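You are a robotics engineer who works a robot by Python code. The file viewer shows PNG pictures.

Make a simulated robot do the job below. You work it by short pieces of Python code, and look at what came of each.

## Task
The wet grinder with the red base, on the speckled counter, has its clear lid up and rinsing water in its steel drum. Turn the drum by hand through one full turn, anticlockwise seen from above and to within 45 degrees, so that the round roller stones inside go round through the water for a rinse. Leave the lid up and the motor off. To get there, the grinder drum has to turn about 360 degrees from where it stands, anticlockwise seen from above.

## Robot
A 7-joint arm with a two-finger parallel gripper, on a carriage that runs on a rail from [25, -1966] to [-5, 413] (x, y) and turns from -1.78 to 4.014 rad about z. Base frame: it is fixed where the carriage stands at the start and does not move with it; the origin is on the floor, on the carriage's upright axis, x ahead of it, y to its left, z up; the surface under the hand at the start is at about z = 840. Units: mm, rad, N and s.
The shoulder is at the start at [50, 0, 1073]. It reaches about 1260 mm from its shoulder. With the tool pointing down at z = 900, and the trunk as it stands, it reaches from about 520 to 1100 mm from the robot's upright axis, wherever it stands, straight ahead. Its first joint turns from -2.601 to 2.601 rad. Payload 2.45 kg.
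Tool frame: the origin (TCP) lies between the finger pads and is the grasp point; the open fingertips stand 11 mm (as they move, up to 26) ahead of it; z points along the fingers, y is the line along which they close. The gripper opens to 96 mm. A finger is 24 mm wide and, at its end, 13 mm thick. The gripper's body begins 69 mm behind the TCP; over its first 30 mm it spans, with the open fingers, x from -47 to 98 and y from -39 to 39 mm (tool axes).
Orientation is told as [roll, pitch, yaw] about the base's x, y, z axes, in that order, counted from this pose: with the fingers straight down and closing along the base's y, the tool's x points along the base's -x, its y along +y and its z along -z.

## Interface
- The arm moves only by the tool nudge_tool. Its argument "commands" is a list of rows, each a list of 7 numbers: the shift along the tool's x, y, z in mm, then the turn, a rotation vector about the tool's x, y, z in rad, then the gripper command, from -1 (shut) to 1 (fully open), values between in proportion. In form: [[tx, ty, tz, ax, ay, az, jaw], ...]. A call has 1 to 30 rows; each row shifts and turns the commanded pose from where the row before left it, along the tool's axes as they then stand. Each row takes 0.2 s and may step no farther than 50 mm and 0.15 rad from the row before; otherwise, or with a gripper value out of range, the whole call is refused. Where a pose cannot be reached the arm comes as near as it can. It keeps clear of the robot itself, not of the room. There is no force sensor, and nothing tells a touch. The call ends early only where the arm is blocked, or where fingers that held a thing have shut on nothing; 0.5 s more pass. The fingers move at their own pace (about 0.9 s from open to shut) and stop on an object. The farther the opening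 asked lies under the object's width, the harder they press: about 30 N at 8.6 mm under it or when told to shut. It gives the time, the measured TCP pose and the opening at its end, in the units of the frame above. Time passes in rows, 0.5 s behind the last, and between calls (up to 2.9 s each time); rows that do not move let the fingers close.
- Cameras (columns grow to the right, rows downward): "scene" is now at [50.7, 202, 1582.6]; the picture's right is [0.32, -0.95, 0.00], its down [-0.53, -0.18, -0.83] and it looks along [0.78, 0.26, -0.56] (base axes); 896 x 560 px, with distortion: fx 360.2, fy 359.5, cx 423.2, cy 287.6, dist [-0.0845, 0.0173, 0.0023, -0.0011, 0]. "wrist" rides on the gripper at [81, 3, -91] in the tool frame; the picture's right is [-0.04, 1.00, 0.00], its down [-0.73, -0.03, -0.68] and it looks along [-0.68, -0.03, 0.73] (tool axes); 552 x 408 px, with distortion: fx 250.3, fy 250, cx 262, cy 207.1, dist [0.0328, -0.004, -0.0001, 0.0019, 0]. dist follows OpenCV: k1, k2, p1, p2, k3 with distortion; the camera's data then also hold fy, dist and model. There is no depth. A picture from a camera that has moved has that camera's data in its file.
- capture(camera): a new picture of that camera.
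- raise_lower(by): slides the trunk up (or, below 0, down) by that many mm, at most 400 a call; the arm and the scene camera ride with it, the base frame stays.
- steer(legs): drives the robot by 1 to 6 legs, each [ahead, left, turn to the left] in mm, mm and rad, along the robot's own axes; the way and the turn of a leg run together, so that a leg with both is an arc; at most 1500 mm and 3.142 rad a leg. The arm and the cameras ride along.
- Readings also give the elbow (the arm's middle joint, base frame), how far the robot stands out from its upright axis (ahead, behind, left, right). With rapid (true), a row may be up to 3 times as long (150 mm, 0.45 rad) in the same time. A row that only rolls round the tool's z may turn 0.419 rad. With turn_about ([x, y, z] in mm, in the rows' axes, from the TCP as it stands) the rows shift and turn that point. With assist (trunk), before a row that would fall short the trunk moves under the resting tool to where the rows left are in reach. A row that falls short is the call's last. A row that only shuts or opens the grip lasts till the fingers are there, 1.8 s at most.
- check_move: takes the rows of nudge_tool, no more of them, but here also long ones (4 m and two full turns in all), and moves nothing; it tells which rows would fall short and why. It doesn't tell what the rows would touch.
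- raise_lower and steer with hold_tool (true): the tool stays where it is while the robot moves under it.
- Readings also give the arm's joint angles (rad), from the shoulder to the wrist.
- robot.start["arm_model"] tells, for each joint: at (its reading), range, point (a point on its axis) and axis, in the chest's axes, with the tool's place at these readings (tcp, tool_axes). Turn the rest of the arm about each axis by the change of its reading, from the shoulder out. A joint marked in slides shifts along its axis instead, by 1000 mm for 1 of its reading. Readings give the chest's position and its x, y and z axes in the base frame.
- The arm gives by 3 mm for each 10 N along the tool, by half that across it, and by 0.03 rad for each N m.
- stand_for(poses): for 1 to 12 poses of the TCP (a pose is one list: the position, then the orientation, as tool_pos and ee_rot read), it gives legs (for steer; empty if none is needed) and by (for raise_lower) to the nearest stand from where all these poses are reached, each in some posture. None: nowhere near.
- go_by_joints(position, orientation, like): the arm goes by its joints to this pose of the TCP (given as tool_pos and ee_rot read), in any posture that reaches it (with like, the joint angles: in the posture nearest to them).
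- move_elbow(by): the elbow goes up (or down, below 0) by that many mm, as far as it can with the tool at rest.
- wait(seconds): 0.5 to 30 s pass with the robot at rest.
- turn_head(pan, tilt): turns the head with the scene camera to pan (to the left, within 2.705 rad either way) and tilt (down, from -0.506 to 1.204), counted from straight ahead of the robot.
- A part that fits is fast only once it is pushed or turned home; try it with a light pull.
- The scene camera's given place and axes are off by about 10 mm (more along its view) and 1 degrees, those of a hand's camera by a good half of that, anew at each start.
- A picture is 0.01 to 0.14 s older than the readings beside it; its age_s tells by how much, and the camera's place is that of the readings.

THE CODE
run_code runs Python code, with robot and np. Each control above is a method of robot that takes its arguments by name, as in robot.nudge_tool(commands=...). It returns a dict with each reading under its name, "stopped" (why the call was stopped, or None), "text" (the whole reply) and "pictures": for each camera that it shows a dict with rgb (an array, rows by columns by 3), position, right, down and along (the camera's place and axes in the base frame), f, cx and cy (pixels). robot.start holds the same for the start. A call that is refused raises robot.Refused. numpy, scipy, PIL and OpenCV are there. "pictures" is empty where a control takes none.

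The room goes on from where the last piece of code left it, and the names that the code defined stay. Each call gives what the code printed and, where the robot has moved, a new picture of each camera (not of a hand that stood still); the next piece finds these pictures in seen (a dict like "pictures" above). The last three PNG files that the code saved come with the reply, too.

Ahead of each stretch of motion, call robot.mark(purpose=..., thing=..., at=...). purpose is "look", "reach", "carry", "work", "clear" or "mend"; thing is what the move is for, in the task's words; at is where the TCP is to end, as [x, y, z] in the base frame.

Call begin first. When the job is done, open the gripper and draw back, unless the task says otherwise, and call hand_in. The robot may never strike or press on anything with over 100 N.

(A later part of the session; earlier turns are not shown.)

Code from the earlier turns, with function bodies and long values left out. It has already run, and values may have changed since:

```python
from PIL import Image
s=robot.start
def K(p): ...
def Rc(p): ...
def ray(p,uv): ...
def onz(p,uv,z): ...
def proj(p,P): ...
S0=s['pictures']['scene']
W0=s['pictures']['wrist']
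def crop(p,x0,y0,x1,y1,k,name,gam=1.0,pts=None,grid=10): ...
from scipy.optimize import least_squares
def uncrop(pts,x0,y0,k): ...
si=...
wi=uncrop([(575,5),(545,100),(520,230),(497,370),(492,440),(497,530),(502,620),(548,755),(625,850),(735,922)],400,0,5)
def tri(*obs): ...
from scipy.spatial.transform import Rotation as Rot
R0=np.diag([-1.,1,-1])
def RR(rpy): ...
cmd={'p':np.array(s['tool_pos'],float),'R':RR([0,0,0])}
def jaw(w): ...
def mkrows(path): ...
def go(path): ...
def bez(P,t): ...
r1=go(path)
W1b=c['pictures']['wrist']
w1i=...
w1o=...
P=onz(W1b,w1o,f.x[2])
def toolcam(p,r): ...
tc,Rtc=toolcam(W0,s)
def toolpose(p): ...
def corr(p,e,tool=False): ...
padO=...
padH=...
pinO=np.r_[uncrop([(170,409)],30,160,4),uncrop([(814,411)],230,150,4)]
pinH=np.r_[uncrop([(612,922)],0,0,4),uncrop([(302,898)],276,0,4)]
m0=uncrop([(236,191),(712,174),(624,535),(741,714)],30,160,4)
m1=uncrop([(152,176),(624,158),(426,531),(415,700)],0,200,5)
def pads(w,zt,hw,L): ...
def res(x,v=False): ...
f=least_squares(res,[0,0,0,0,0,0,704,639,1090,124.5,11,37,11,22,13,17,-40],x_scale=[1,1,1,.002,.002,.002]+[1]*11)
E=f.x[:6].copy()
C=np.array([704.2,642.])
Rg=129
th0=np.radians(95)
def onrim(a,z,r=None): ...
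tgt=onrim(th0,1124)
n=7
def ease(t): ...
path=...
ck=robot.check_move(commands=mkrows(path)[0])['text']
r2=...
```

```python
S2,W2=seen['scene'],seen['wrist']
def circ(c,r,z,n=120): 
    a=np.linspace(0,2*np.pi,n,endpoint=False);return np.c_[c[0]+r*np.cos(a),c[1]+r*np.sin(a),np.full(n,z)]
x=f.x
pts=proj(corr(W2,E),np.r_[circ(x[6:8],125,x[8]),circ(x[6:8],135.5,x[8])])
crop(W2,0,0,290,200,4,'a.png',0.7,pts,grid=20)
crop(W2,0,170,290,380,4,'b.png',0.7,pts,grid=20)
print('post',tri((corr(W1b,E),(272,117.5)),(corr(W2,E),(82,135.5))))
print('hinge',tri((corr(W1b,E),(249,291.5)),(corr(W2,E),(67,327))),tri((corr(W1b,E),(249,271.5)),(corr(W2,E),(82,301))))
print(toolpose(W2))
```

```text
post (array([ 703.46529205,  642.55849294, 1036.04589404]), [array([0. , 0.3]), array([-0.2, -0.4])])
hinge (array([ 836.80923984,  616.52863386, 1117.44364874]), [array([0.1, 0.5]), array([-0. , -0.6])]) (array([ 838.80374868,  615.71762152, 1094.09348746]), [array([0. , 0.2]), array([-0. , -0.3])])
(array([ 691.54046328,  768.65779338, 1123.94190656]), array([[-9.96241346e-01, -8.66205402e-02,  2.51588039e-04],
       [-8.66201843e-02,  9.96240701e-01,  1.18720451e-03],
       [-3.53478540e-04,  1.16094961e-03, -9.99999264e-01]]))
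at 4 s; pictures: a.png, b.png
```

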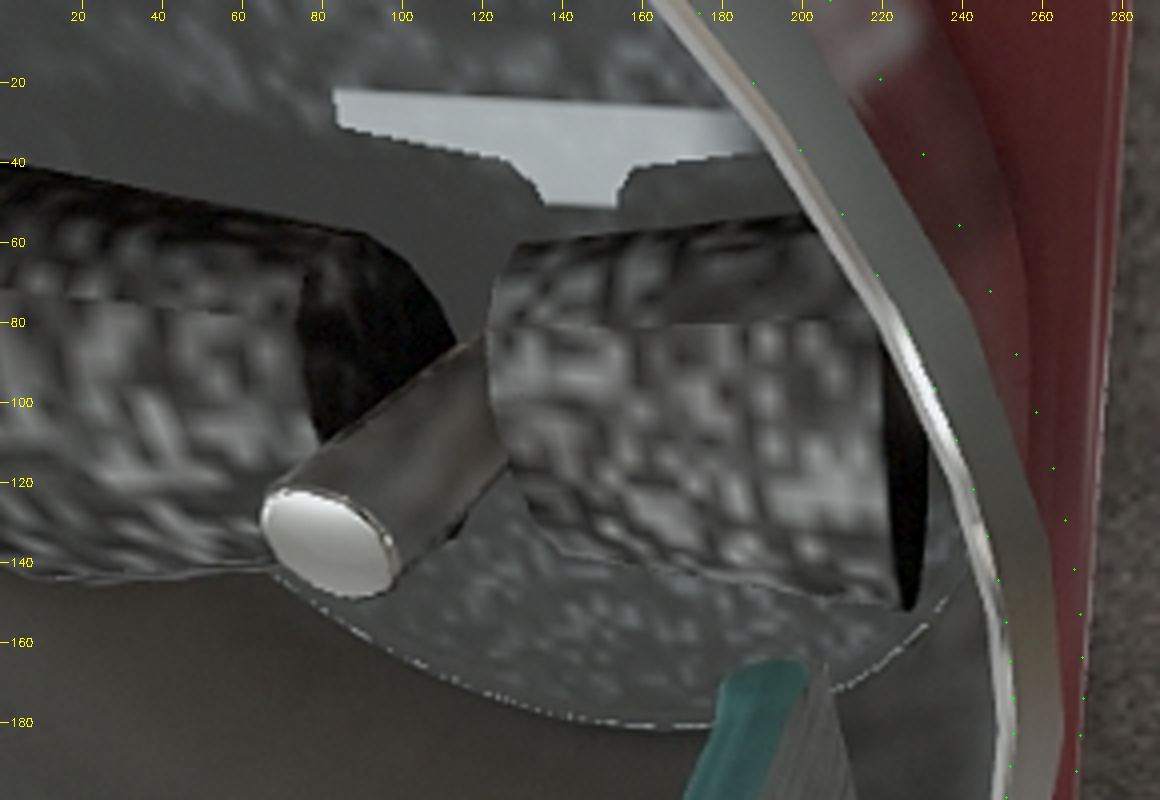

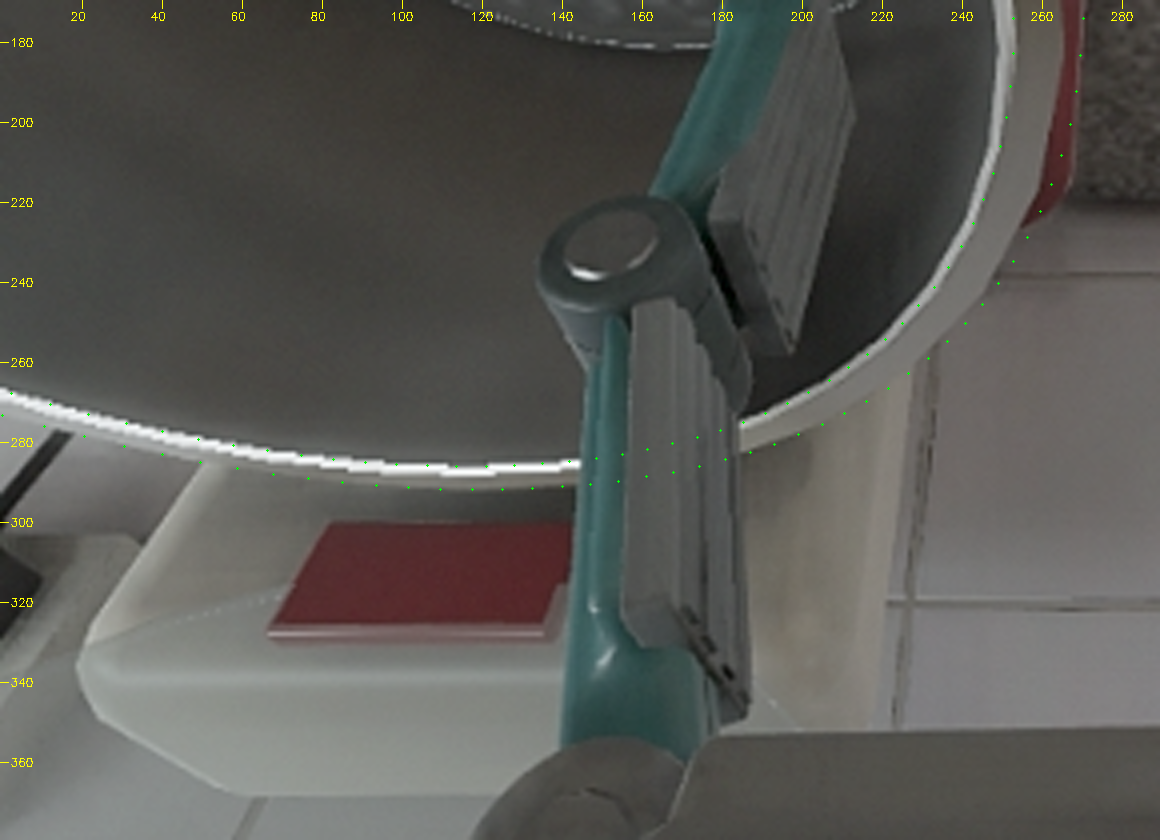

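```python
def setpose(p,t,R):
    q=dict(p);q['position']=t+R@tc;q['right'],q['down'],q['along']=Rtc@R.T;return q
def best(p,r,c,yaw):
    t,R=toolpose(p)
    Rm=Rot.from_matrix([R,RR(r['ee_rot']),RR([0,0,yaw])]).mean().as_matrix()
    return (t+np.array(r['tool_pos'])+np.array(c))/3,Rm
tcs=[toolcam(W0,s),toolcam(W1b,r1),toolcam(W2,r2)]
print([np.round(a[0],1) for a in tcs])
tc=np.array([81.,3.,-91.]);Rtc=Rot.from_matrix([a[1] for a in tcs]).mean().as_matrix()
for p in (W0,W1b,W2): print(toolpose(p)[0])
V0=setpose(W0,*best(W0,s,[804.5,430.5,1111.1],0));V1=setpose(W1b,*best(W1b,r1,[700,630,1152],0));V2=setpose(W2,*best(W2,r2,tgt,th0-np.pi/2))
w2i=np.r_[uncrop([(655,10),(715,85),(775,166),(835,256),(885,340),(925,425),(960,510),(982,600),(994,690),(992,780)],0,0,4),uncrop([(985,140),(955,235),(900,320),(830,380),(750,418),(570,459),(450,465),(320,457),(180,436),(20,392)],0,170,4)]
def res(x,v=False):
    e=x[:6];T=corr(W0,e,True);hw,L,zt0,zt1,px,py,pz=x[10:17]
    r=[(proj(T,pads(95.7,zt0,hw,L))-padO).ravel()/1.2,(proj(T,pads(49.6,zt1,hw,L))-padH).ravel()/1.2,
       (proj(T,[(px,-47.85-py,zt0+pz),(px,47.85+py,zt0+pz)])-pinO).ravel()/.4,(proj(T,[(px,-24.8-py,zt1+pz),(px,24.8+py,zt1+pz)])-pinH).ravel()/.4]
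    A,B,D=corr(V0,e),corr(V1,e),corr(V2,e)
    for i,p in enumerate((A,B,D)): p['position']=p['position']+x[18+3*i:21+3*i]
    for p,uv in((B,w1i),(A,wi),(D,w2i)):
        P=onz(p,uv,x[8]); r.append((np.hypot(P[:,0]-x[6],P[:,1]-x[7])-x[9])/.6)
    r+=[(proj(B,[x[6],x[7],x[17]])[0]-(272,117.5))/.6,(proj(D,[x[6],x[7],x[17]])[0]-(82,135.5))/.6]
    r+= [e[:3]/4,e[3:]/.008,[(hw-11)/.7,(zt0-11)/.7],x[18:27]/.7]
    if v: [print(np.round(a,1)) for a in r]
    return np.concatenate(r)
f=least_squares(res,[0,0,0,0,0,0,704,639,1090,124.5,11,37,11,22,13,17,-40,1036]+[0]*9,x_scale=[1,1,1,.002,.002,.002]+[1]*21)
np.set_printoptions(suppress=True)
print(np.round(f.x,4));res(f.x,True);print(np.round(np.sqrt(np.diag(np.linalg.inv(f.jac.T@f.jac))),4))
E=f.x[:6].copy();X=f.x.copy()
# scene camera correction from rim + wall points, then the lid
wallP=[tri((corr(V0,E),a),(corr(V1,E),b))[0] for a,b in zip(m0,m1)]
def sc(e,p=S0):
    q=dict(p);q['position']=p['position']+e[:3];q['right'],q['down'],q['along']=Rc(p)@Rot.from_rotvec(e[3:]).as_matrix().T;return q
def rs(e):
    q=sc(e);P=onz(q,si,X[8])
    return np.r_[(np.hypot(P[:,0]-X[6],P[:,1]-X[7])-X[9])/1.5,(proj(q,[X[6],X[7],X[17]])[0]-(332,297.3)),proj(q,wallP[2])[0]-(473,258.5),e[:3]/10,e[3:]/.02]
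g=least_squares(rs,np.zeros(6),x_scale=[1,1,1,.002,.002,.002]);print(g.x,np.round(g.fun,1));ES=g.x;SC=sc(ES)
lid=uncrop([(410,84),(315,103),(268,150),(244,220),(255,310),(300,385),(500,122),(577,195),(618,280),(622,370)],240,130,4)
for lean in(-5,0,5,10,15,20):
    a=np.radians(lean);nrm=np.array([np.cos(a),0,-np.sin(a)]);up=np.array([np.sin(a),0,np.cos(a)]);h=np.array([840,642,1105.])
    d=ray(SC,lid);o=SC['position'];P=o+d*(((h-o)@nrm)/(d@nrm))[:,None]
    u,v=P[:,1],(P-h)@up
    gg=least_squares(lambda x:np.hypot(u-x[0],v-x[1])-x[2],[642,130,135]);print(lean,np.round(gg.x,1),np.std(gg.fun).round(2))
```

```text
[array([ 81.4,   4.7, -89.6]), array([ 81.6,   5.5, -88.6]), array([ 81.6,   2.6, -90.9])]
[ 805.60716532  431.98273749 1109.61380111]
[ 697.60552565  630.92644228 1151.17200292]
[ 690.909743    770.19289773 1122.45786549]
[   0.3862    3.5859    6.4023   -0.0051   -0.002    -0.0007  704.8906
  642.4303 1084.7879  124.362    11.1615   41.4514   10.804    24.1357
   11.5231   12.6169  -44.408  1033.8842    0.3026    0.0639    0.1882
   -0.093     0.153    -0.3531   -0.2095   -0.217     0.1649]
[-0.9 -0.2 -1.6 -1.1  0.4  0.6  0.5  0.5  1.2  0.6  1.4 -0.6 -0.7  1.1
 -1.3  0.3]
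[-0.8 -0.  -0.7 -0.6  0.1 -1.4  2.   0.3  0.7 -0.9  0.7 -0.5 -2.7  0.2
 -2.5  0.9]
[ 0.4 -0.1  0.9 -0.9]
[ 0.2  0.4 -0.5  0.6]
[-1.2 -0.8 -0.8 -0.3 -0.8 -0.1  0.2  1.1  1.6  1.7  1.8 -0.3 -0.7 -2.
  0.  -1.9 -1.1  0.1  0.7  1.1  0.8  0.9  0.7 -0.3 -0.1 -0.3]
[ 0.4  0.6 -0.1 -0.1 -0.1 -0.7  0.   0.2 -0.1 -0.3]
[-0.1 -0.2 -0.2 -0.   0.3  0.1  0.6 -0.  -0.4 -0.7 -1.  -0.5  0.9  1.8
  0.6 -0.6 -0.2  0.2  1.3 -2.1]
[-0.1  0.4]
[0.5 0.2]
[0.1 0.9 1.6]
[-0.6 -0.2 -0.1]
[ 0.2 -0.3]
[ 0.4  0.1  0.3 -0.1  0.2 -0.5 -0.3 -0.3  0.2]
[0.3506 0.3103 0.8499 0.0016 0.0027 0.0022 0.6216 0.5008 0.9859 0.3874
 0.1853 0.4121 0.6897 0.7184 0.4922 0.3137 0.5282 1.2006 0.6292 0.6723
 0.6419 0.547  0.4622 0.5338 0.5577 0.5991 0.515 ]
[  9.90208004 -10.38311714  -5.61783322  -0.00466213   0.00079861
  -0.01313592] [ 0.   0.6 -0.9 -0.   0.5  0.4 -0.5 -0.  -0.1 -0.4  0.4  0.8 -0.1 -0.3
 -0.8 -0.7 -0.1  0.3  0.7  0.6  0.1 -0.3 -0.4 -0.2 -0.1 -0.7 -0.4  1.
 -1.  -0.6 -0.2  0.  -0.7]
-5 [638.6 136.8 135. ] 1.86
0 [646.3 131.5 135.1] 1.58
5 [653.7 128.1 135.4] 4.04
10 [660.8 126.3 135.9] 6.47
15 [667.9 126.2 136.7] 8.78
20 [674.9 127.6 137.7] 10.98
at 4 s; pictures: none, as the robot has not moved
```

```python
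C=np.array([704.9,642.4]);Rg=129.0;zg=1081
a=cmd['p'].copy();b=onrim(th0,zg);y0=th0-np.pi/2
path=[(a+(b-a)*t,y0,jaw(w)) for t,w in((.3,46),(.65,42),(.9,36),(1,30))]+[(b,y0,-1)]
robot.mark(purpose='reach',thing='grinder drum',at=b.tolist())
r3=go(path);print(r3['stands out'])
```

```text
stopped None t 6.5 pos [695.7, 767.3, 1079.6] rot [-0.009, -0.001, 0.099] w 6.1 err [ 2.  -3.6 -1.4] q [-0.874, 1.791, 0.29, 0.279, -0.007, -1.796, 0.771] chest [0.3, -1.7, 1072.5]
[747.0, 219.0, 822.0, 2178.0]
at 7 s; pictures: scene, wrist
```

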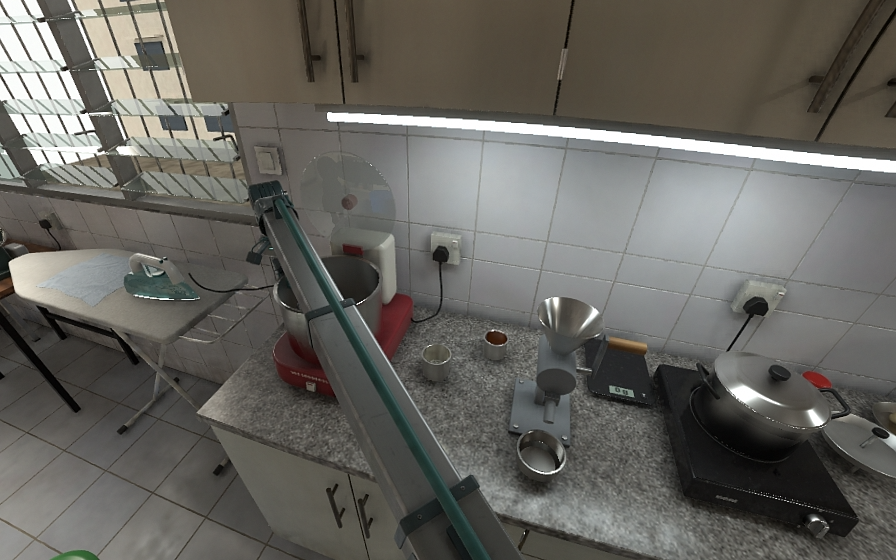

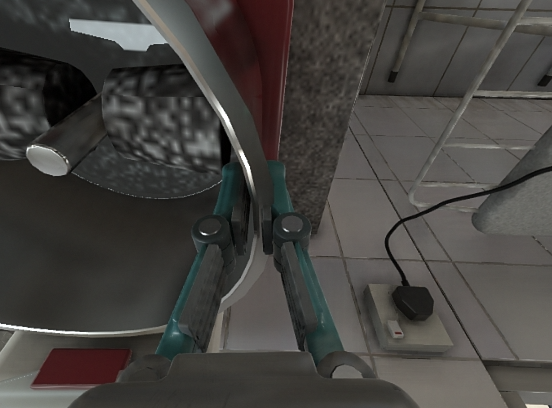

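```python
S3,W3=seen['scene'],seen['wrist']
t3,R3=toolpose(W3);print(t3,Rot.from_matrix(R3@R0).as_euler('xyz'))
for t in (t3,np.array(r3['tool_pos'])): print(np.hypot(*(t[:2]-C)),np.degrees(np.arctan2(*(t[:2]-C)[::-1])))
print('post',onz(corr(W3,E),[(46.5,160)],X[17]))
pts=proj(corr(W3,E),np.r_[circ(C,124.4,X[8]),circ(C,11,X[17],24)])
crop(W3,0,0,340,350,3,'a.png',0.7,pts,grid=20)
crop(W3,180,130,330,310,6,'b.png',0.6,grid=20)
print(r3['text'])
```

```text
[ 696.09506717  767.33527935 1078.72322172] [-0.00833669 -0.00240478  0.09835826]
125.24516305813155 94.03130914323137
125.23837271379725 94.21273771150757
post [[ 704.45194778  643.50542299 1033.88420434]]
time_s: 6.5
tool_pos: [695.7, 767.3, 1079.6]
ee_rot: [-0.009, -0.001, 0.099]
grip_width: 6.1
joint angles: [-0.874, 1.791, 0.29, 0.279, -0.007, -1.796, 0.771]
elbow: [629.8, 692.7, 1272.7]
joints allow a turn about the tool's z of: [2.094, -3.665]
trunk travel left (down, up): [-578.0, 132.0]
robot x, y, heading: [-2.5, -2.0, 0.002]
stands out: [747.0, 219.0, 822.0, 2178.0]
chest position: [0.3, -1.7, 1072.5]
chest axes: [[1.0, -0.0007, -0.0005], [0.0007, 1.0, 0.0006], [0.0005, -0.0006, 1.0]]
head pan, tilt: [0.321, 0.597]
at 7 s; pictures: a.png, b.png
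```

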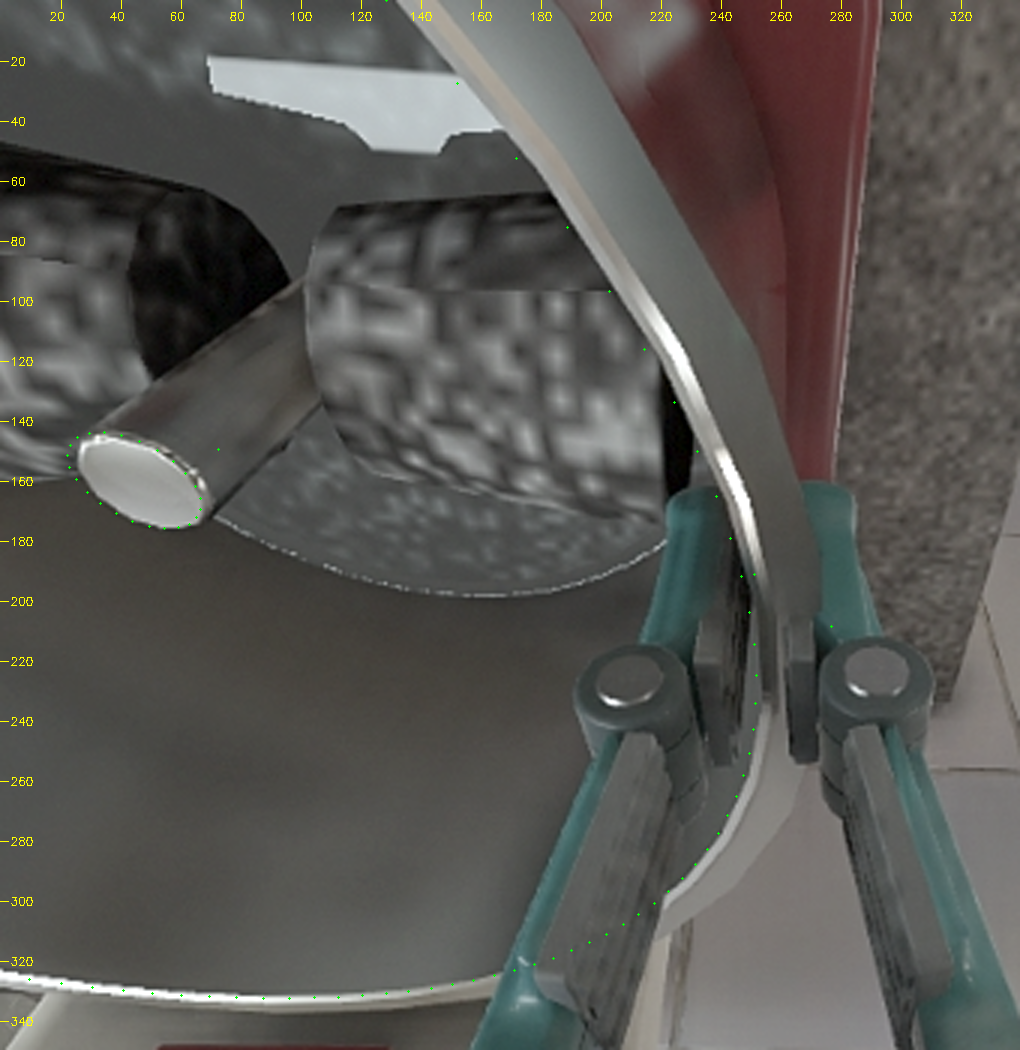

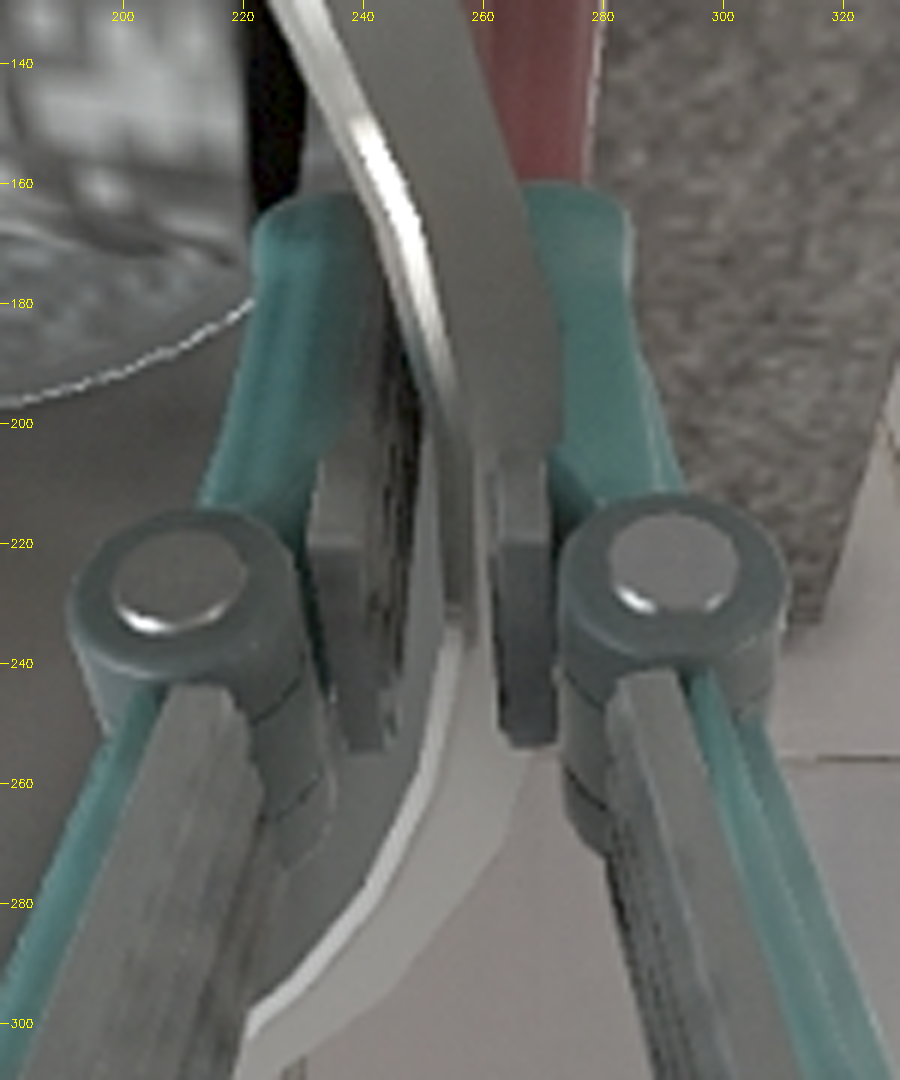

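```python
C=np.array([704.9,642.9]);Rg=124.5
def arc(a0,a1,step=0.125):
    n=int(np.ceil(abs(a1-a0)/step))+2
    w=np.ones(n);w[[0,-1]]=.35;w[[1,-2]]=.72
    A=a0+(a1-a0)*np.cumsum(w)/w.sum()
    return [(onrim(a,zg),a-np.pi/2,-1) for a in A]
def report(r):
    t=np.array(r['tool_pos']);print('r',np.hypot(*(t[:2]-C)).round(1),'angle',(np.degrees(np.arctan2(*(t[:2]-C)[::-1]))%360).round(1),'out',r['stands out'])
path=arc(th0,np.pi)
robot.mark(purpose='work',thing='grinder drum',at=path[-1][0].tolist())
r4=go(path);report(r4)
```

```text
stopped None t 9.8 pos [577.2, 646.6, 1080.6] rot [0.004, -0.007, 1.591] w 6.1 err [-3.2  3.7 -0.4] q [-0.883, 1.833, 0.208, 0.195, 0.009, -1.831, -0.707] chest [-0.5, -0.2, 1073.3]
r 127.8 angle 178.3 out [631.0, 218.0, 697.0, 2178.0]
at 10 s; pictures: scene, wrist
```

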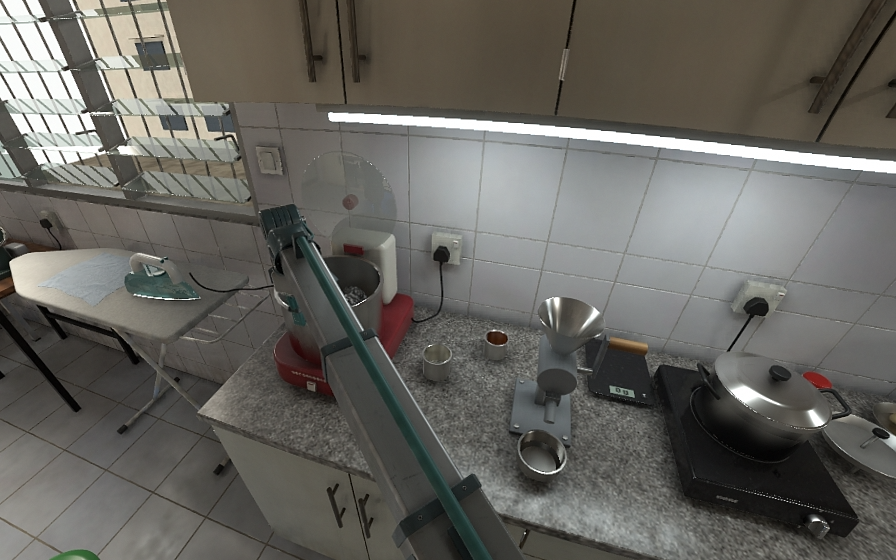

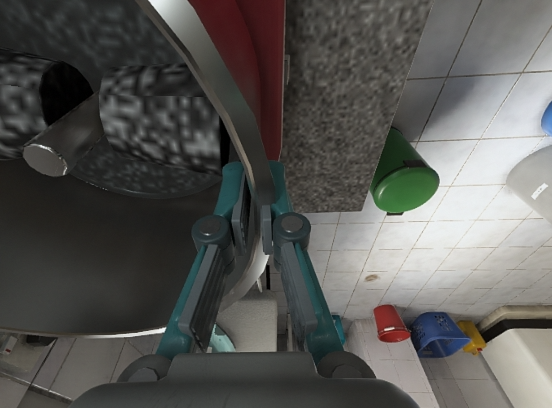

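```python
S4,W4=seen['scene'],seen['wrist']
print(toolpose(W4)[0],'post',onz(corr(W4,E),[(44.5,160.5)],X[17]))
C=np.array([702.2,643.0]);Rg=124.8
th1=np.radians(274)
path=arc(np.pi,th1)
ck=robot.check_move(commands=mkrows(path)[0])['text'];print(ck)
robot.mark(purpose='work',thing='grinder drum',at=path[-1][0].tolist())
r5=go(path);report(r5)
```

```text
[ 577.13428102  646.31446303 1079.21676436] post [[ 700.95943319  644.67261592 1033.88420434]]
every row is in reach
stopped None t 13.4 pos [705.2, 517.8, 1080.6] rot [0.003, -0.005, -3.052] w 6.1 err [-5.7 -0.7 -0.4] q [-0.668, 1.833, 0.209, 0.199, 0.002, -1.838, -2.564] chest [-0.4, -0.7, 1073.3]
r 125.2 angle 271.4 out [814.0, 219.0, 625.0, 2178.0]
at 13 s; pictures: scene, wrist
```

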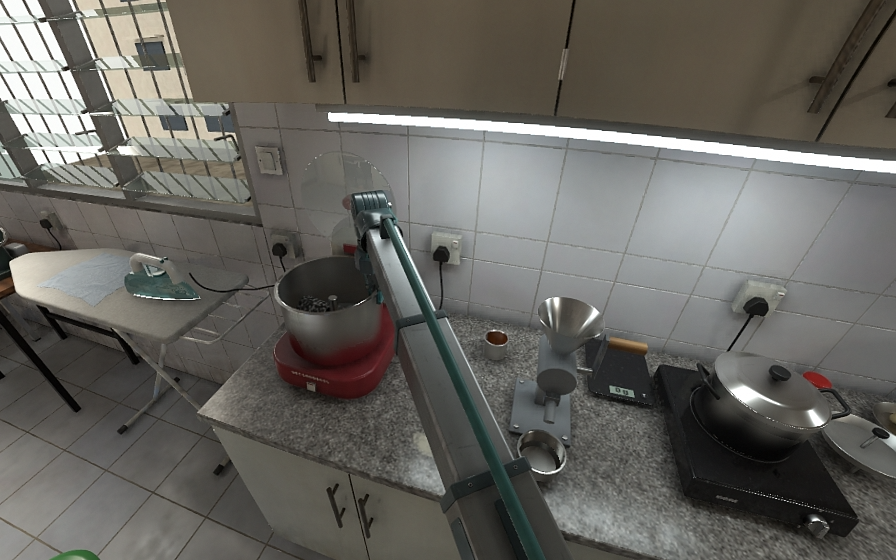

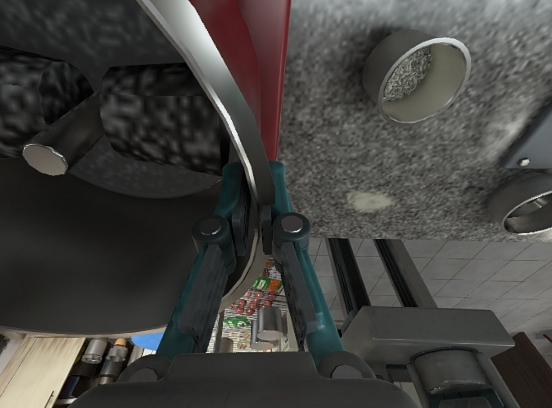

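```python
S5,W5=seen['scene'],seen['wrist']
C=np.array([701.2,642.7]);Rg=124.8
ths=np.radians(92.4);ys=np.radians(5.3);ye=th1-np.pi/2
a=cmd['p'].copy();b=onrim(ths,zg);J=jaw(44)
path=[(a,ye,J),(a+[-2,0,15],ye,J),(a+[-4,0,34],ye,J)]
n=23;w=np.ones(n);w[[0,-1]]=.45;w[[1,-2]]=.85;u=np.cumsum(w)/w.sum()
A=a+[-4,0,44];B=b+[0,0,40]
for t in u: path.append((bez([A,(680,590,1132),(680,700,1132),B],t*t*(3-2*t)),ye+(ys-ye)*t,J))
path+=[(b+[0,0,23],ys,J),(b+[0,0,8],ys,jaw(38)),(b,ys,jaw(30)),(b,ys,-1)]
rows=np.array(mkrows(path)[0]);print(len(rows),np.abs(rows[:,5]).max())
ck=robot.check_move(commands=rows.tolist())['text'];print(ck)
if ck.startswith('every row'):
    robot.mark(purpose='clear',thing='grinder drum',at=a.tolist())
    go(path[:1])
    robot.mark(purpose='reach',thing='grinder drum',at=b.tolist())
    r6=go(path[1:]);report(r6)
```

```text
30 0.14439367469045727
every row is in reach
stopped None t 14.4 pos [709.7, 517.4, 1082.4] rot [0.002, -0.001, -3.07] w 44.0 err [-1.2 -1.1  1.4] q [-0.667, 1.834, 0.209, 0.199, 0.0, -1.836, -2.545] chest [-0.1, -0.6, 1073.3]
stopped None t 21.2 pos [696.2, 766.6, 1080.1] rot [-0.005, -0.002, 0.107] w 5.5 err [ 0.2 -0.8 -0.9] q [-0.873, 1.791, 0.288, 0.279, -0.003, -1.792, 0.764] chest [0.2, -0.2, 1072.8]
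r 124.0 angle 92.3 out [748.0, 218.0, 820.0, 2178.0]
at 21 s; pictures: scene, wrist
```

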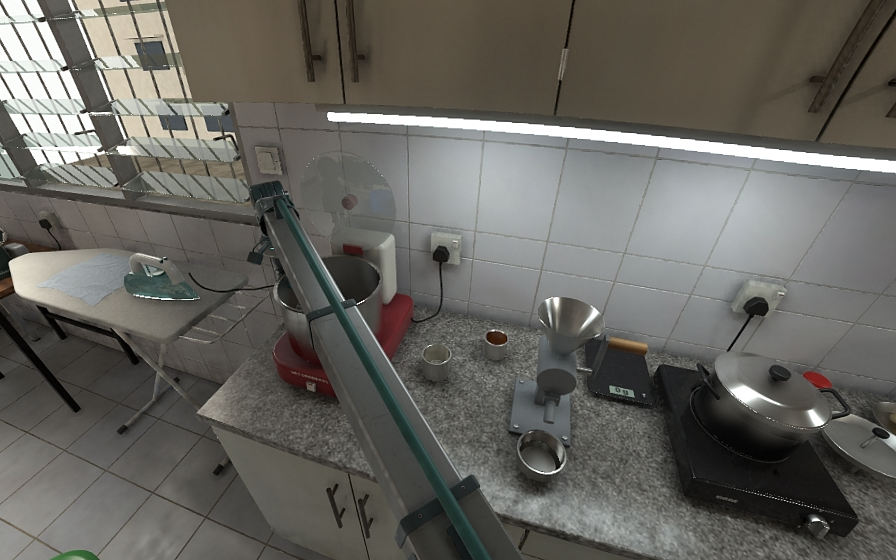

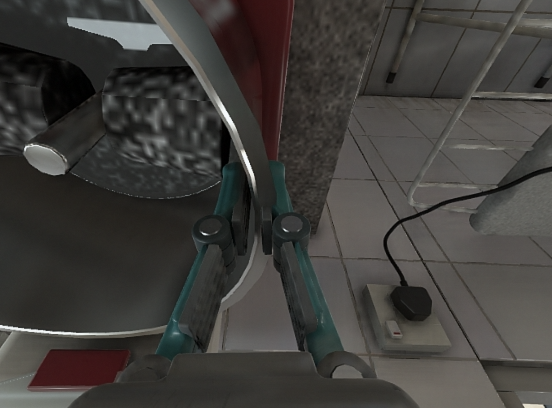

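```python
S6,W6=seen['scene'],seen['wrist']
Rg=124.5
off=ys-(ths-np.pi/2)
path=[(p,y+off-min(1,(i+1)/4)*0.015,j) for i,(p,y,j) in enumerate(arc(ths,np.radians(273.5)))]
ck=robot.check_move(commands=mkrows(path)[0])['text'];print(len(path),ck)
if ck.startswith('every row'):
    robot.mark(purpose='work',thing='grinder drum',at=path[-1][0].tolist())
    r7=go(path);report(r7)
    d=lambda a,b:np.degrees((b['ee_rot'][2]-a['ee_rot'][2])%(2*np.pi))
    print('strokes',d(r3,r5),d(r6,r7))
```

```text
28 every row is in reach
stopped None t 27.3 pos [705.7, 517.9, 1080.3] rot [0.002, -0.007, -3.024] w 5.0 err [-3.1 -0.5 -0.7] q [-0.668, 1.831, 0.208, 0.199, 0.002, -1.84, -2.592] chest [0.5, -1.2, 1072.3]
r 124.9 angle 272.1 out [814.0, 219.0, 625.0, 2178.0]
strokes 179.4609987542776 180.60691434453923
at 27 s; pictures: scene, wrist
```

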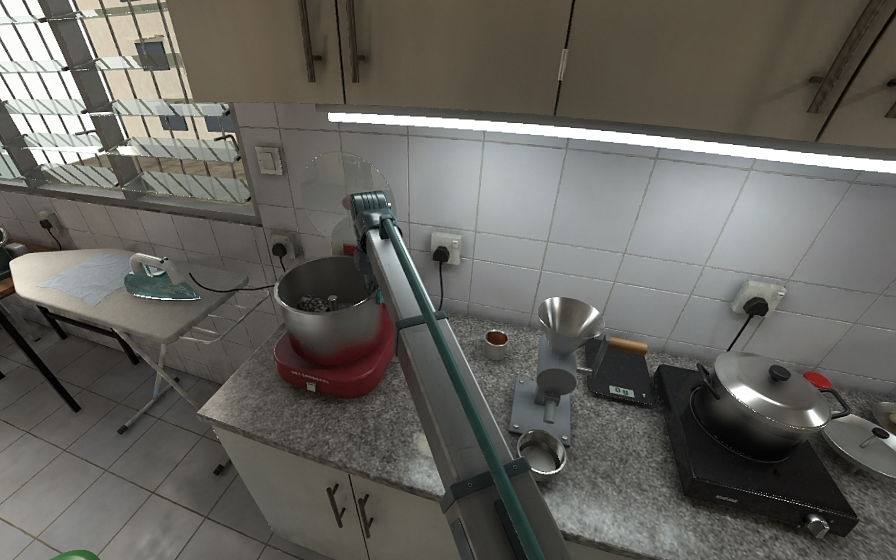

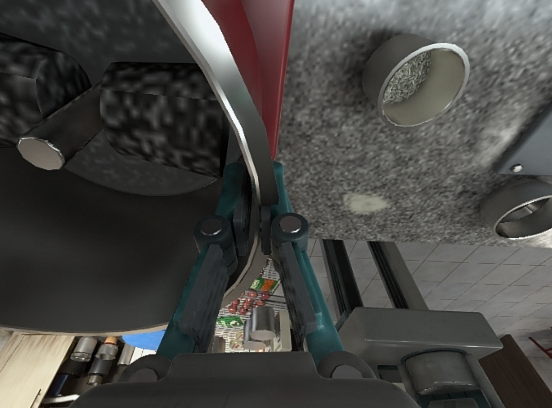

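```python
a=cmd['p'].copy();ye=path[-1][1];end=np.array([640,420,1150.])
path=[(a,ye,jaw(44)),(a+[-2,0,16],ye,jaw(50)),(a+[-3,0,36],ye,jaw(60))]
n=6
path+=[(bez([a+[-3,0,36],a+[-8,-6,69],end],t),ye,jaw(min(96,72+12*i))) for i,t in enumerate((.25,.47,.66,.82,.94,1))]
ck=robot.check_move(commands=mkrows(path)[0])['text'];print(ck)
if ck.startswith('every row'):
    robot.mark(purpose='clear',thing='grinder drum',at=end.tolist())
    r8=go(path)
    S8=robot.capture(camera='scene')['pictures']['scene']
    im=np.hstack([p['rgb'][140:410,260:425] for p in (S0,S8)])
    Image.fromarray(((im/255)**.7*255).astype(np.uint8)).resize((1320,1080),Image.LANCZOS).save('a.png')
```

```text
every row is in reach
stopped None t 30.0 pos [637.7, 421.7, 1150.0] rot [0.0, 0.002, -3.045] w 96.0 err [-2.3  1.7  0. ] q [-0.621, 1.957, 0.162, 0.155, 0.0, -1.953, -2.616] chest [0.8, -0.9, 1072.3]
at 30 s; pictures: scene, wrist, a.png
```

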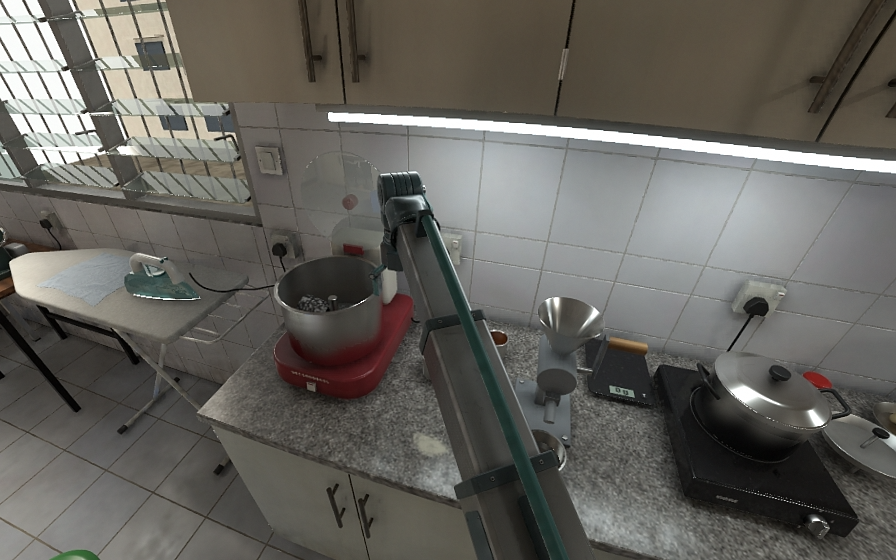

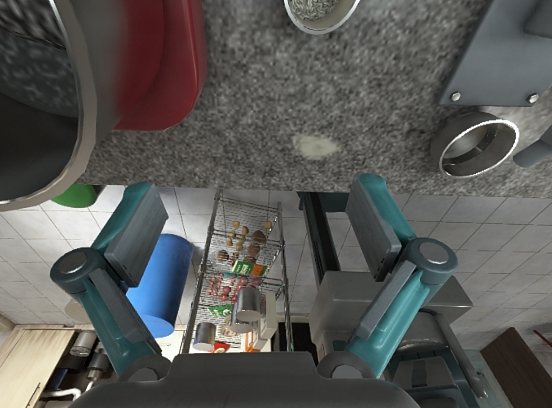

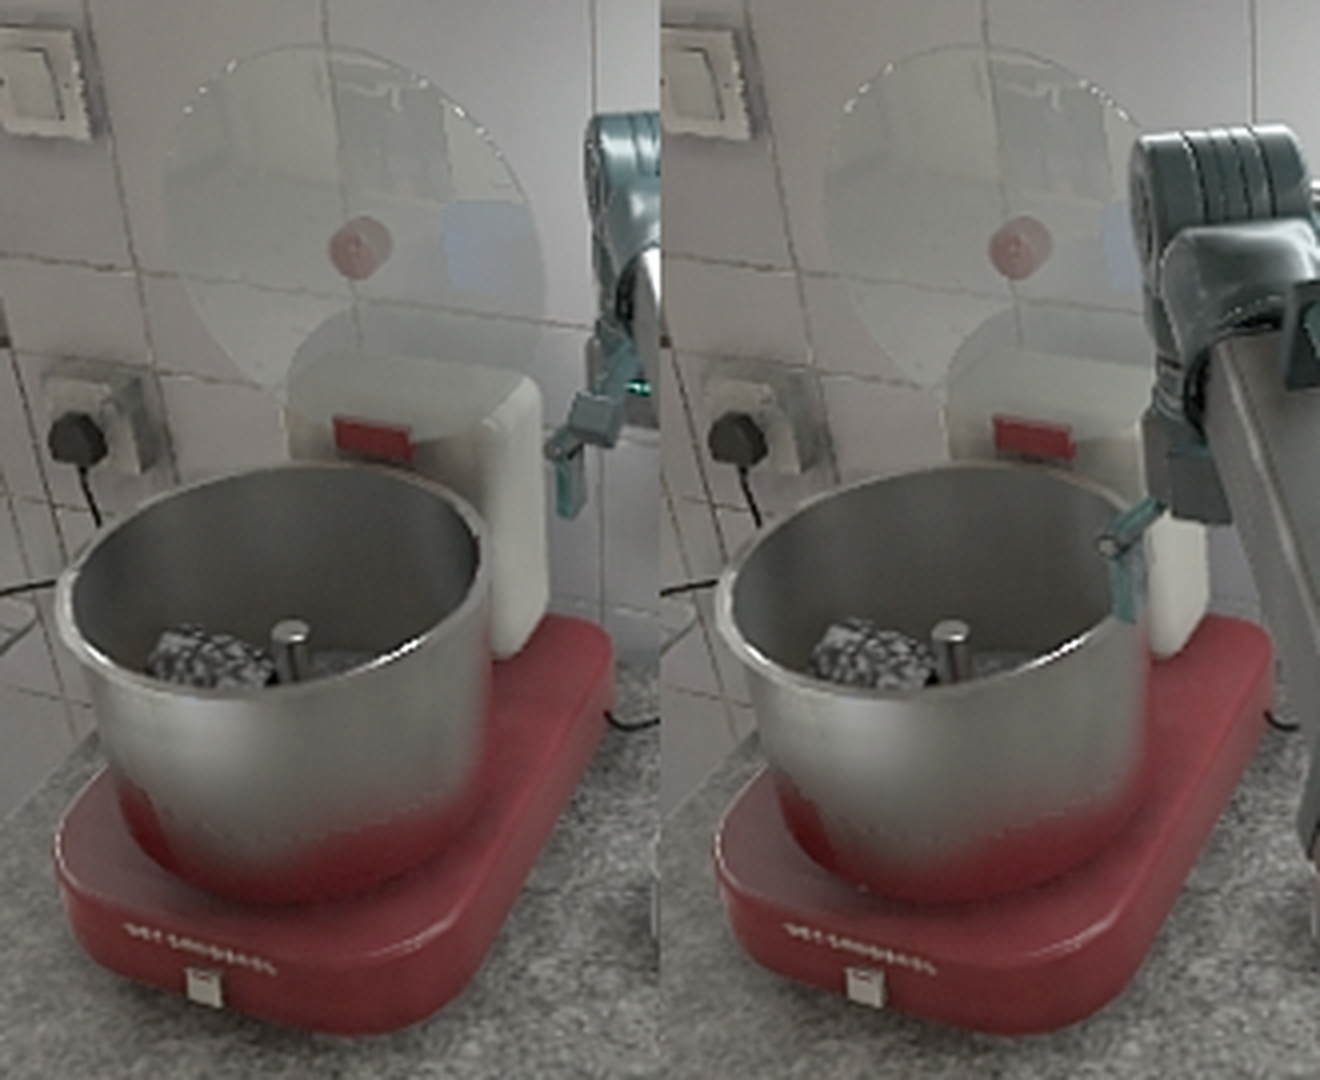

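Request:
hand_in()

```text
Handed in.
```

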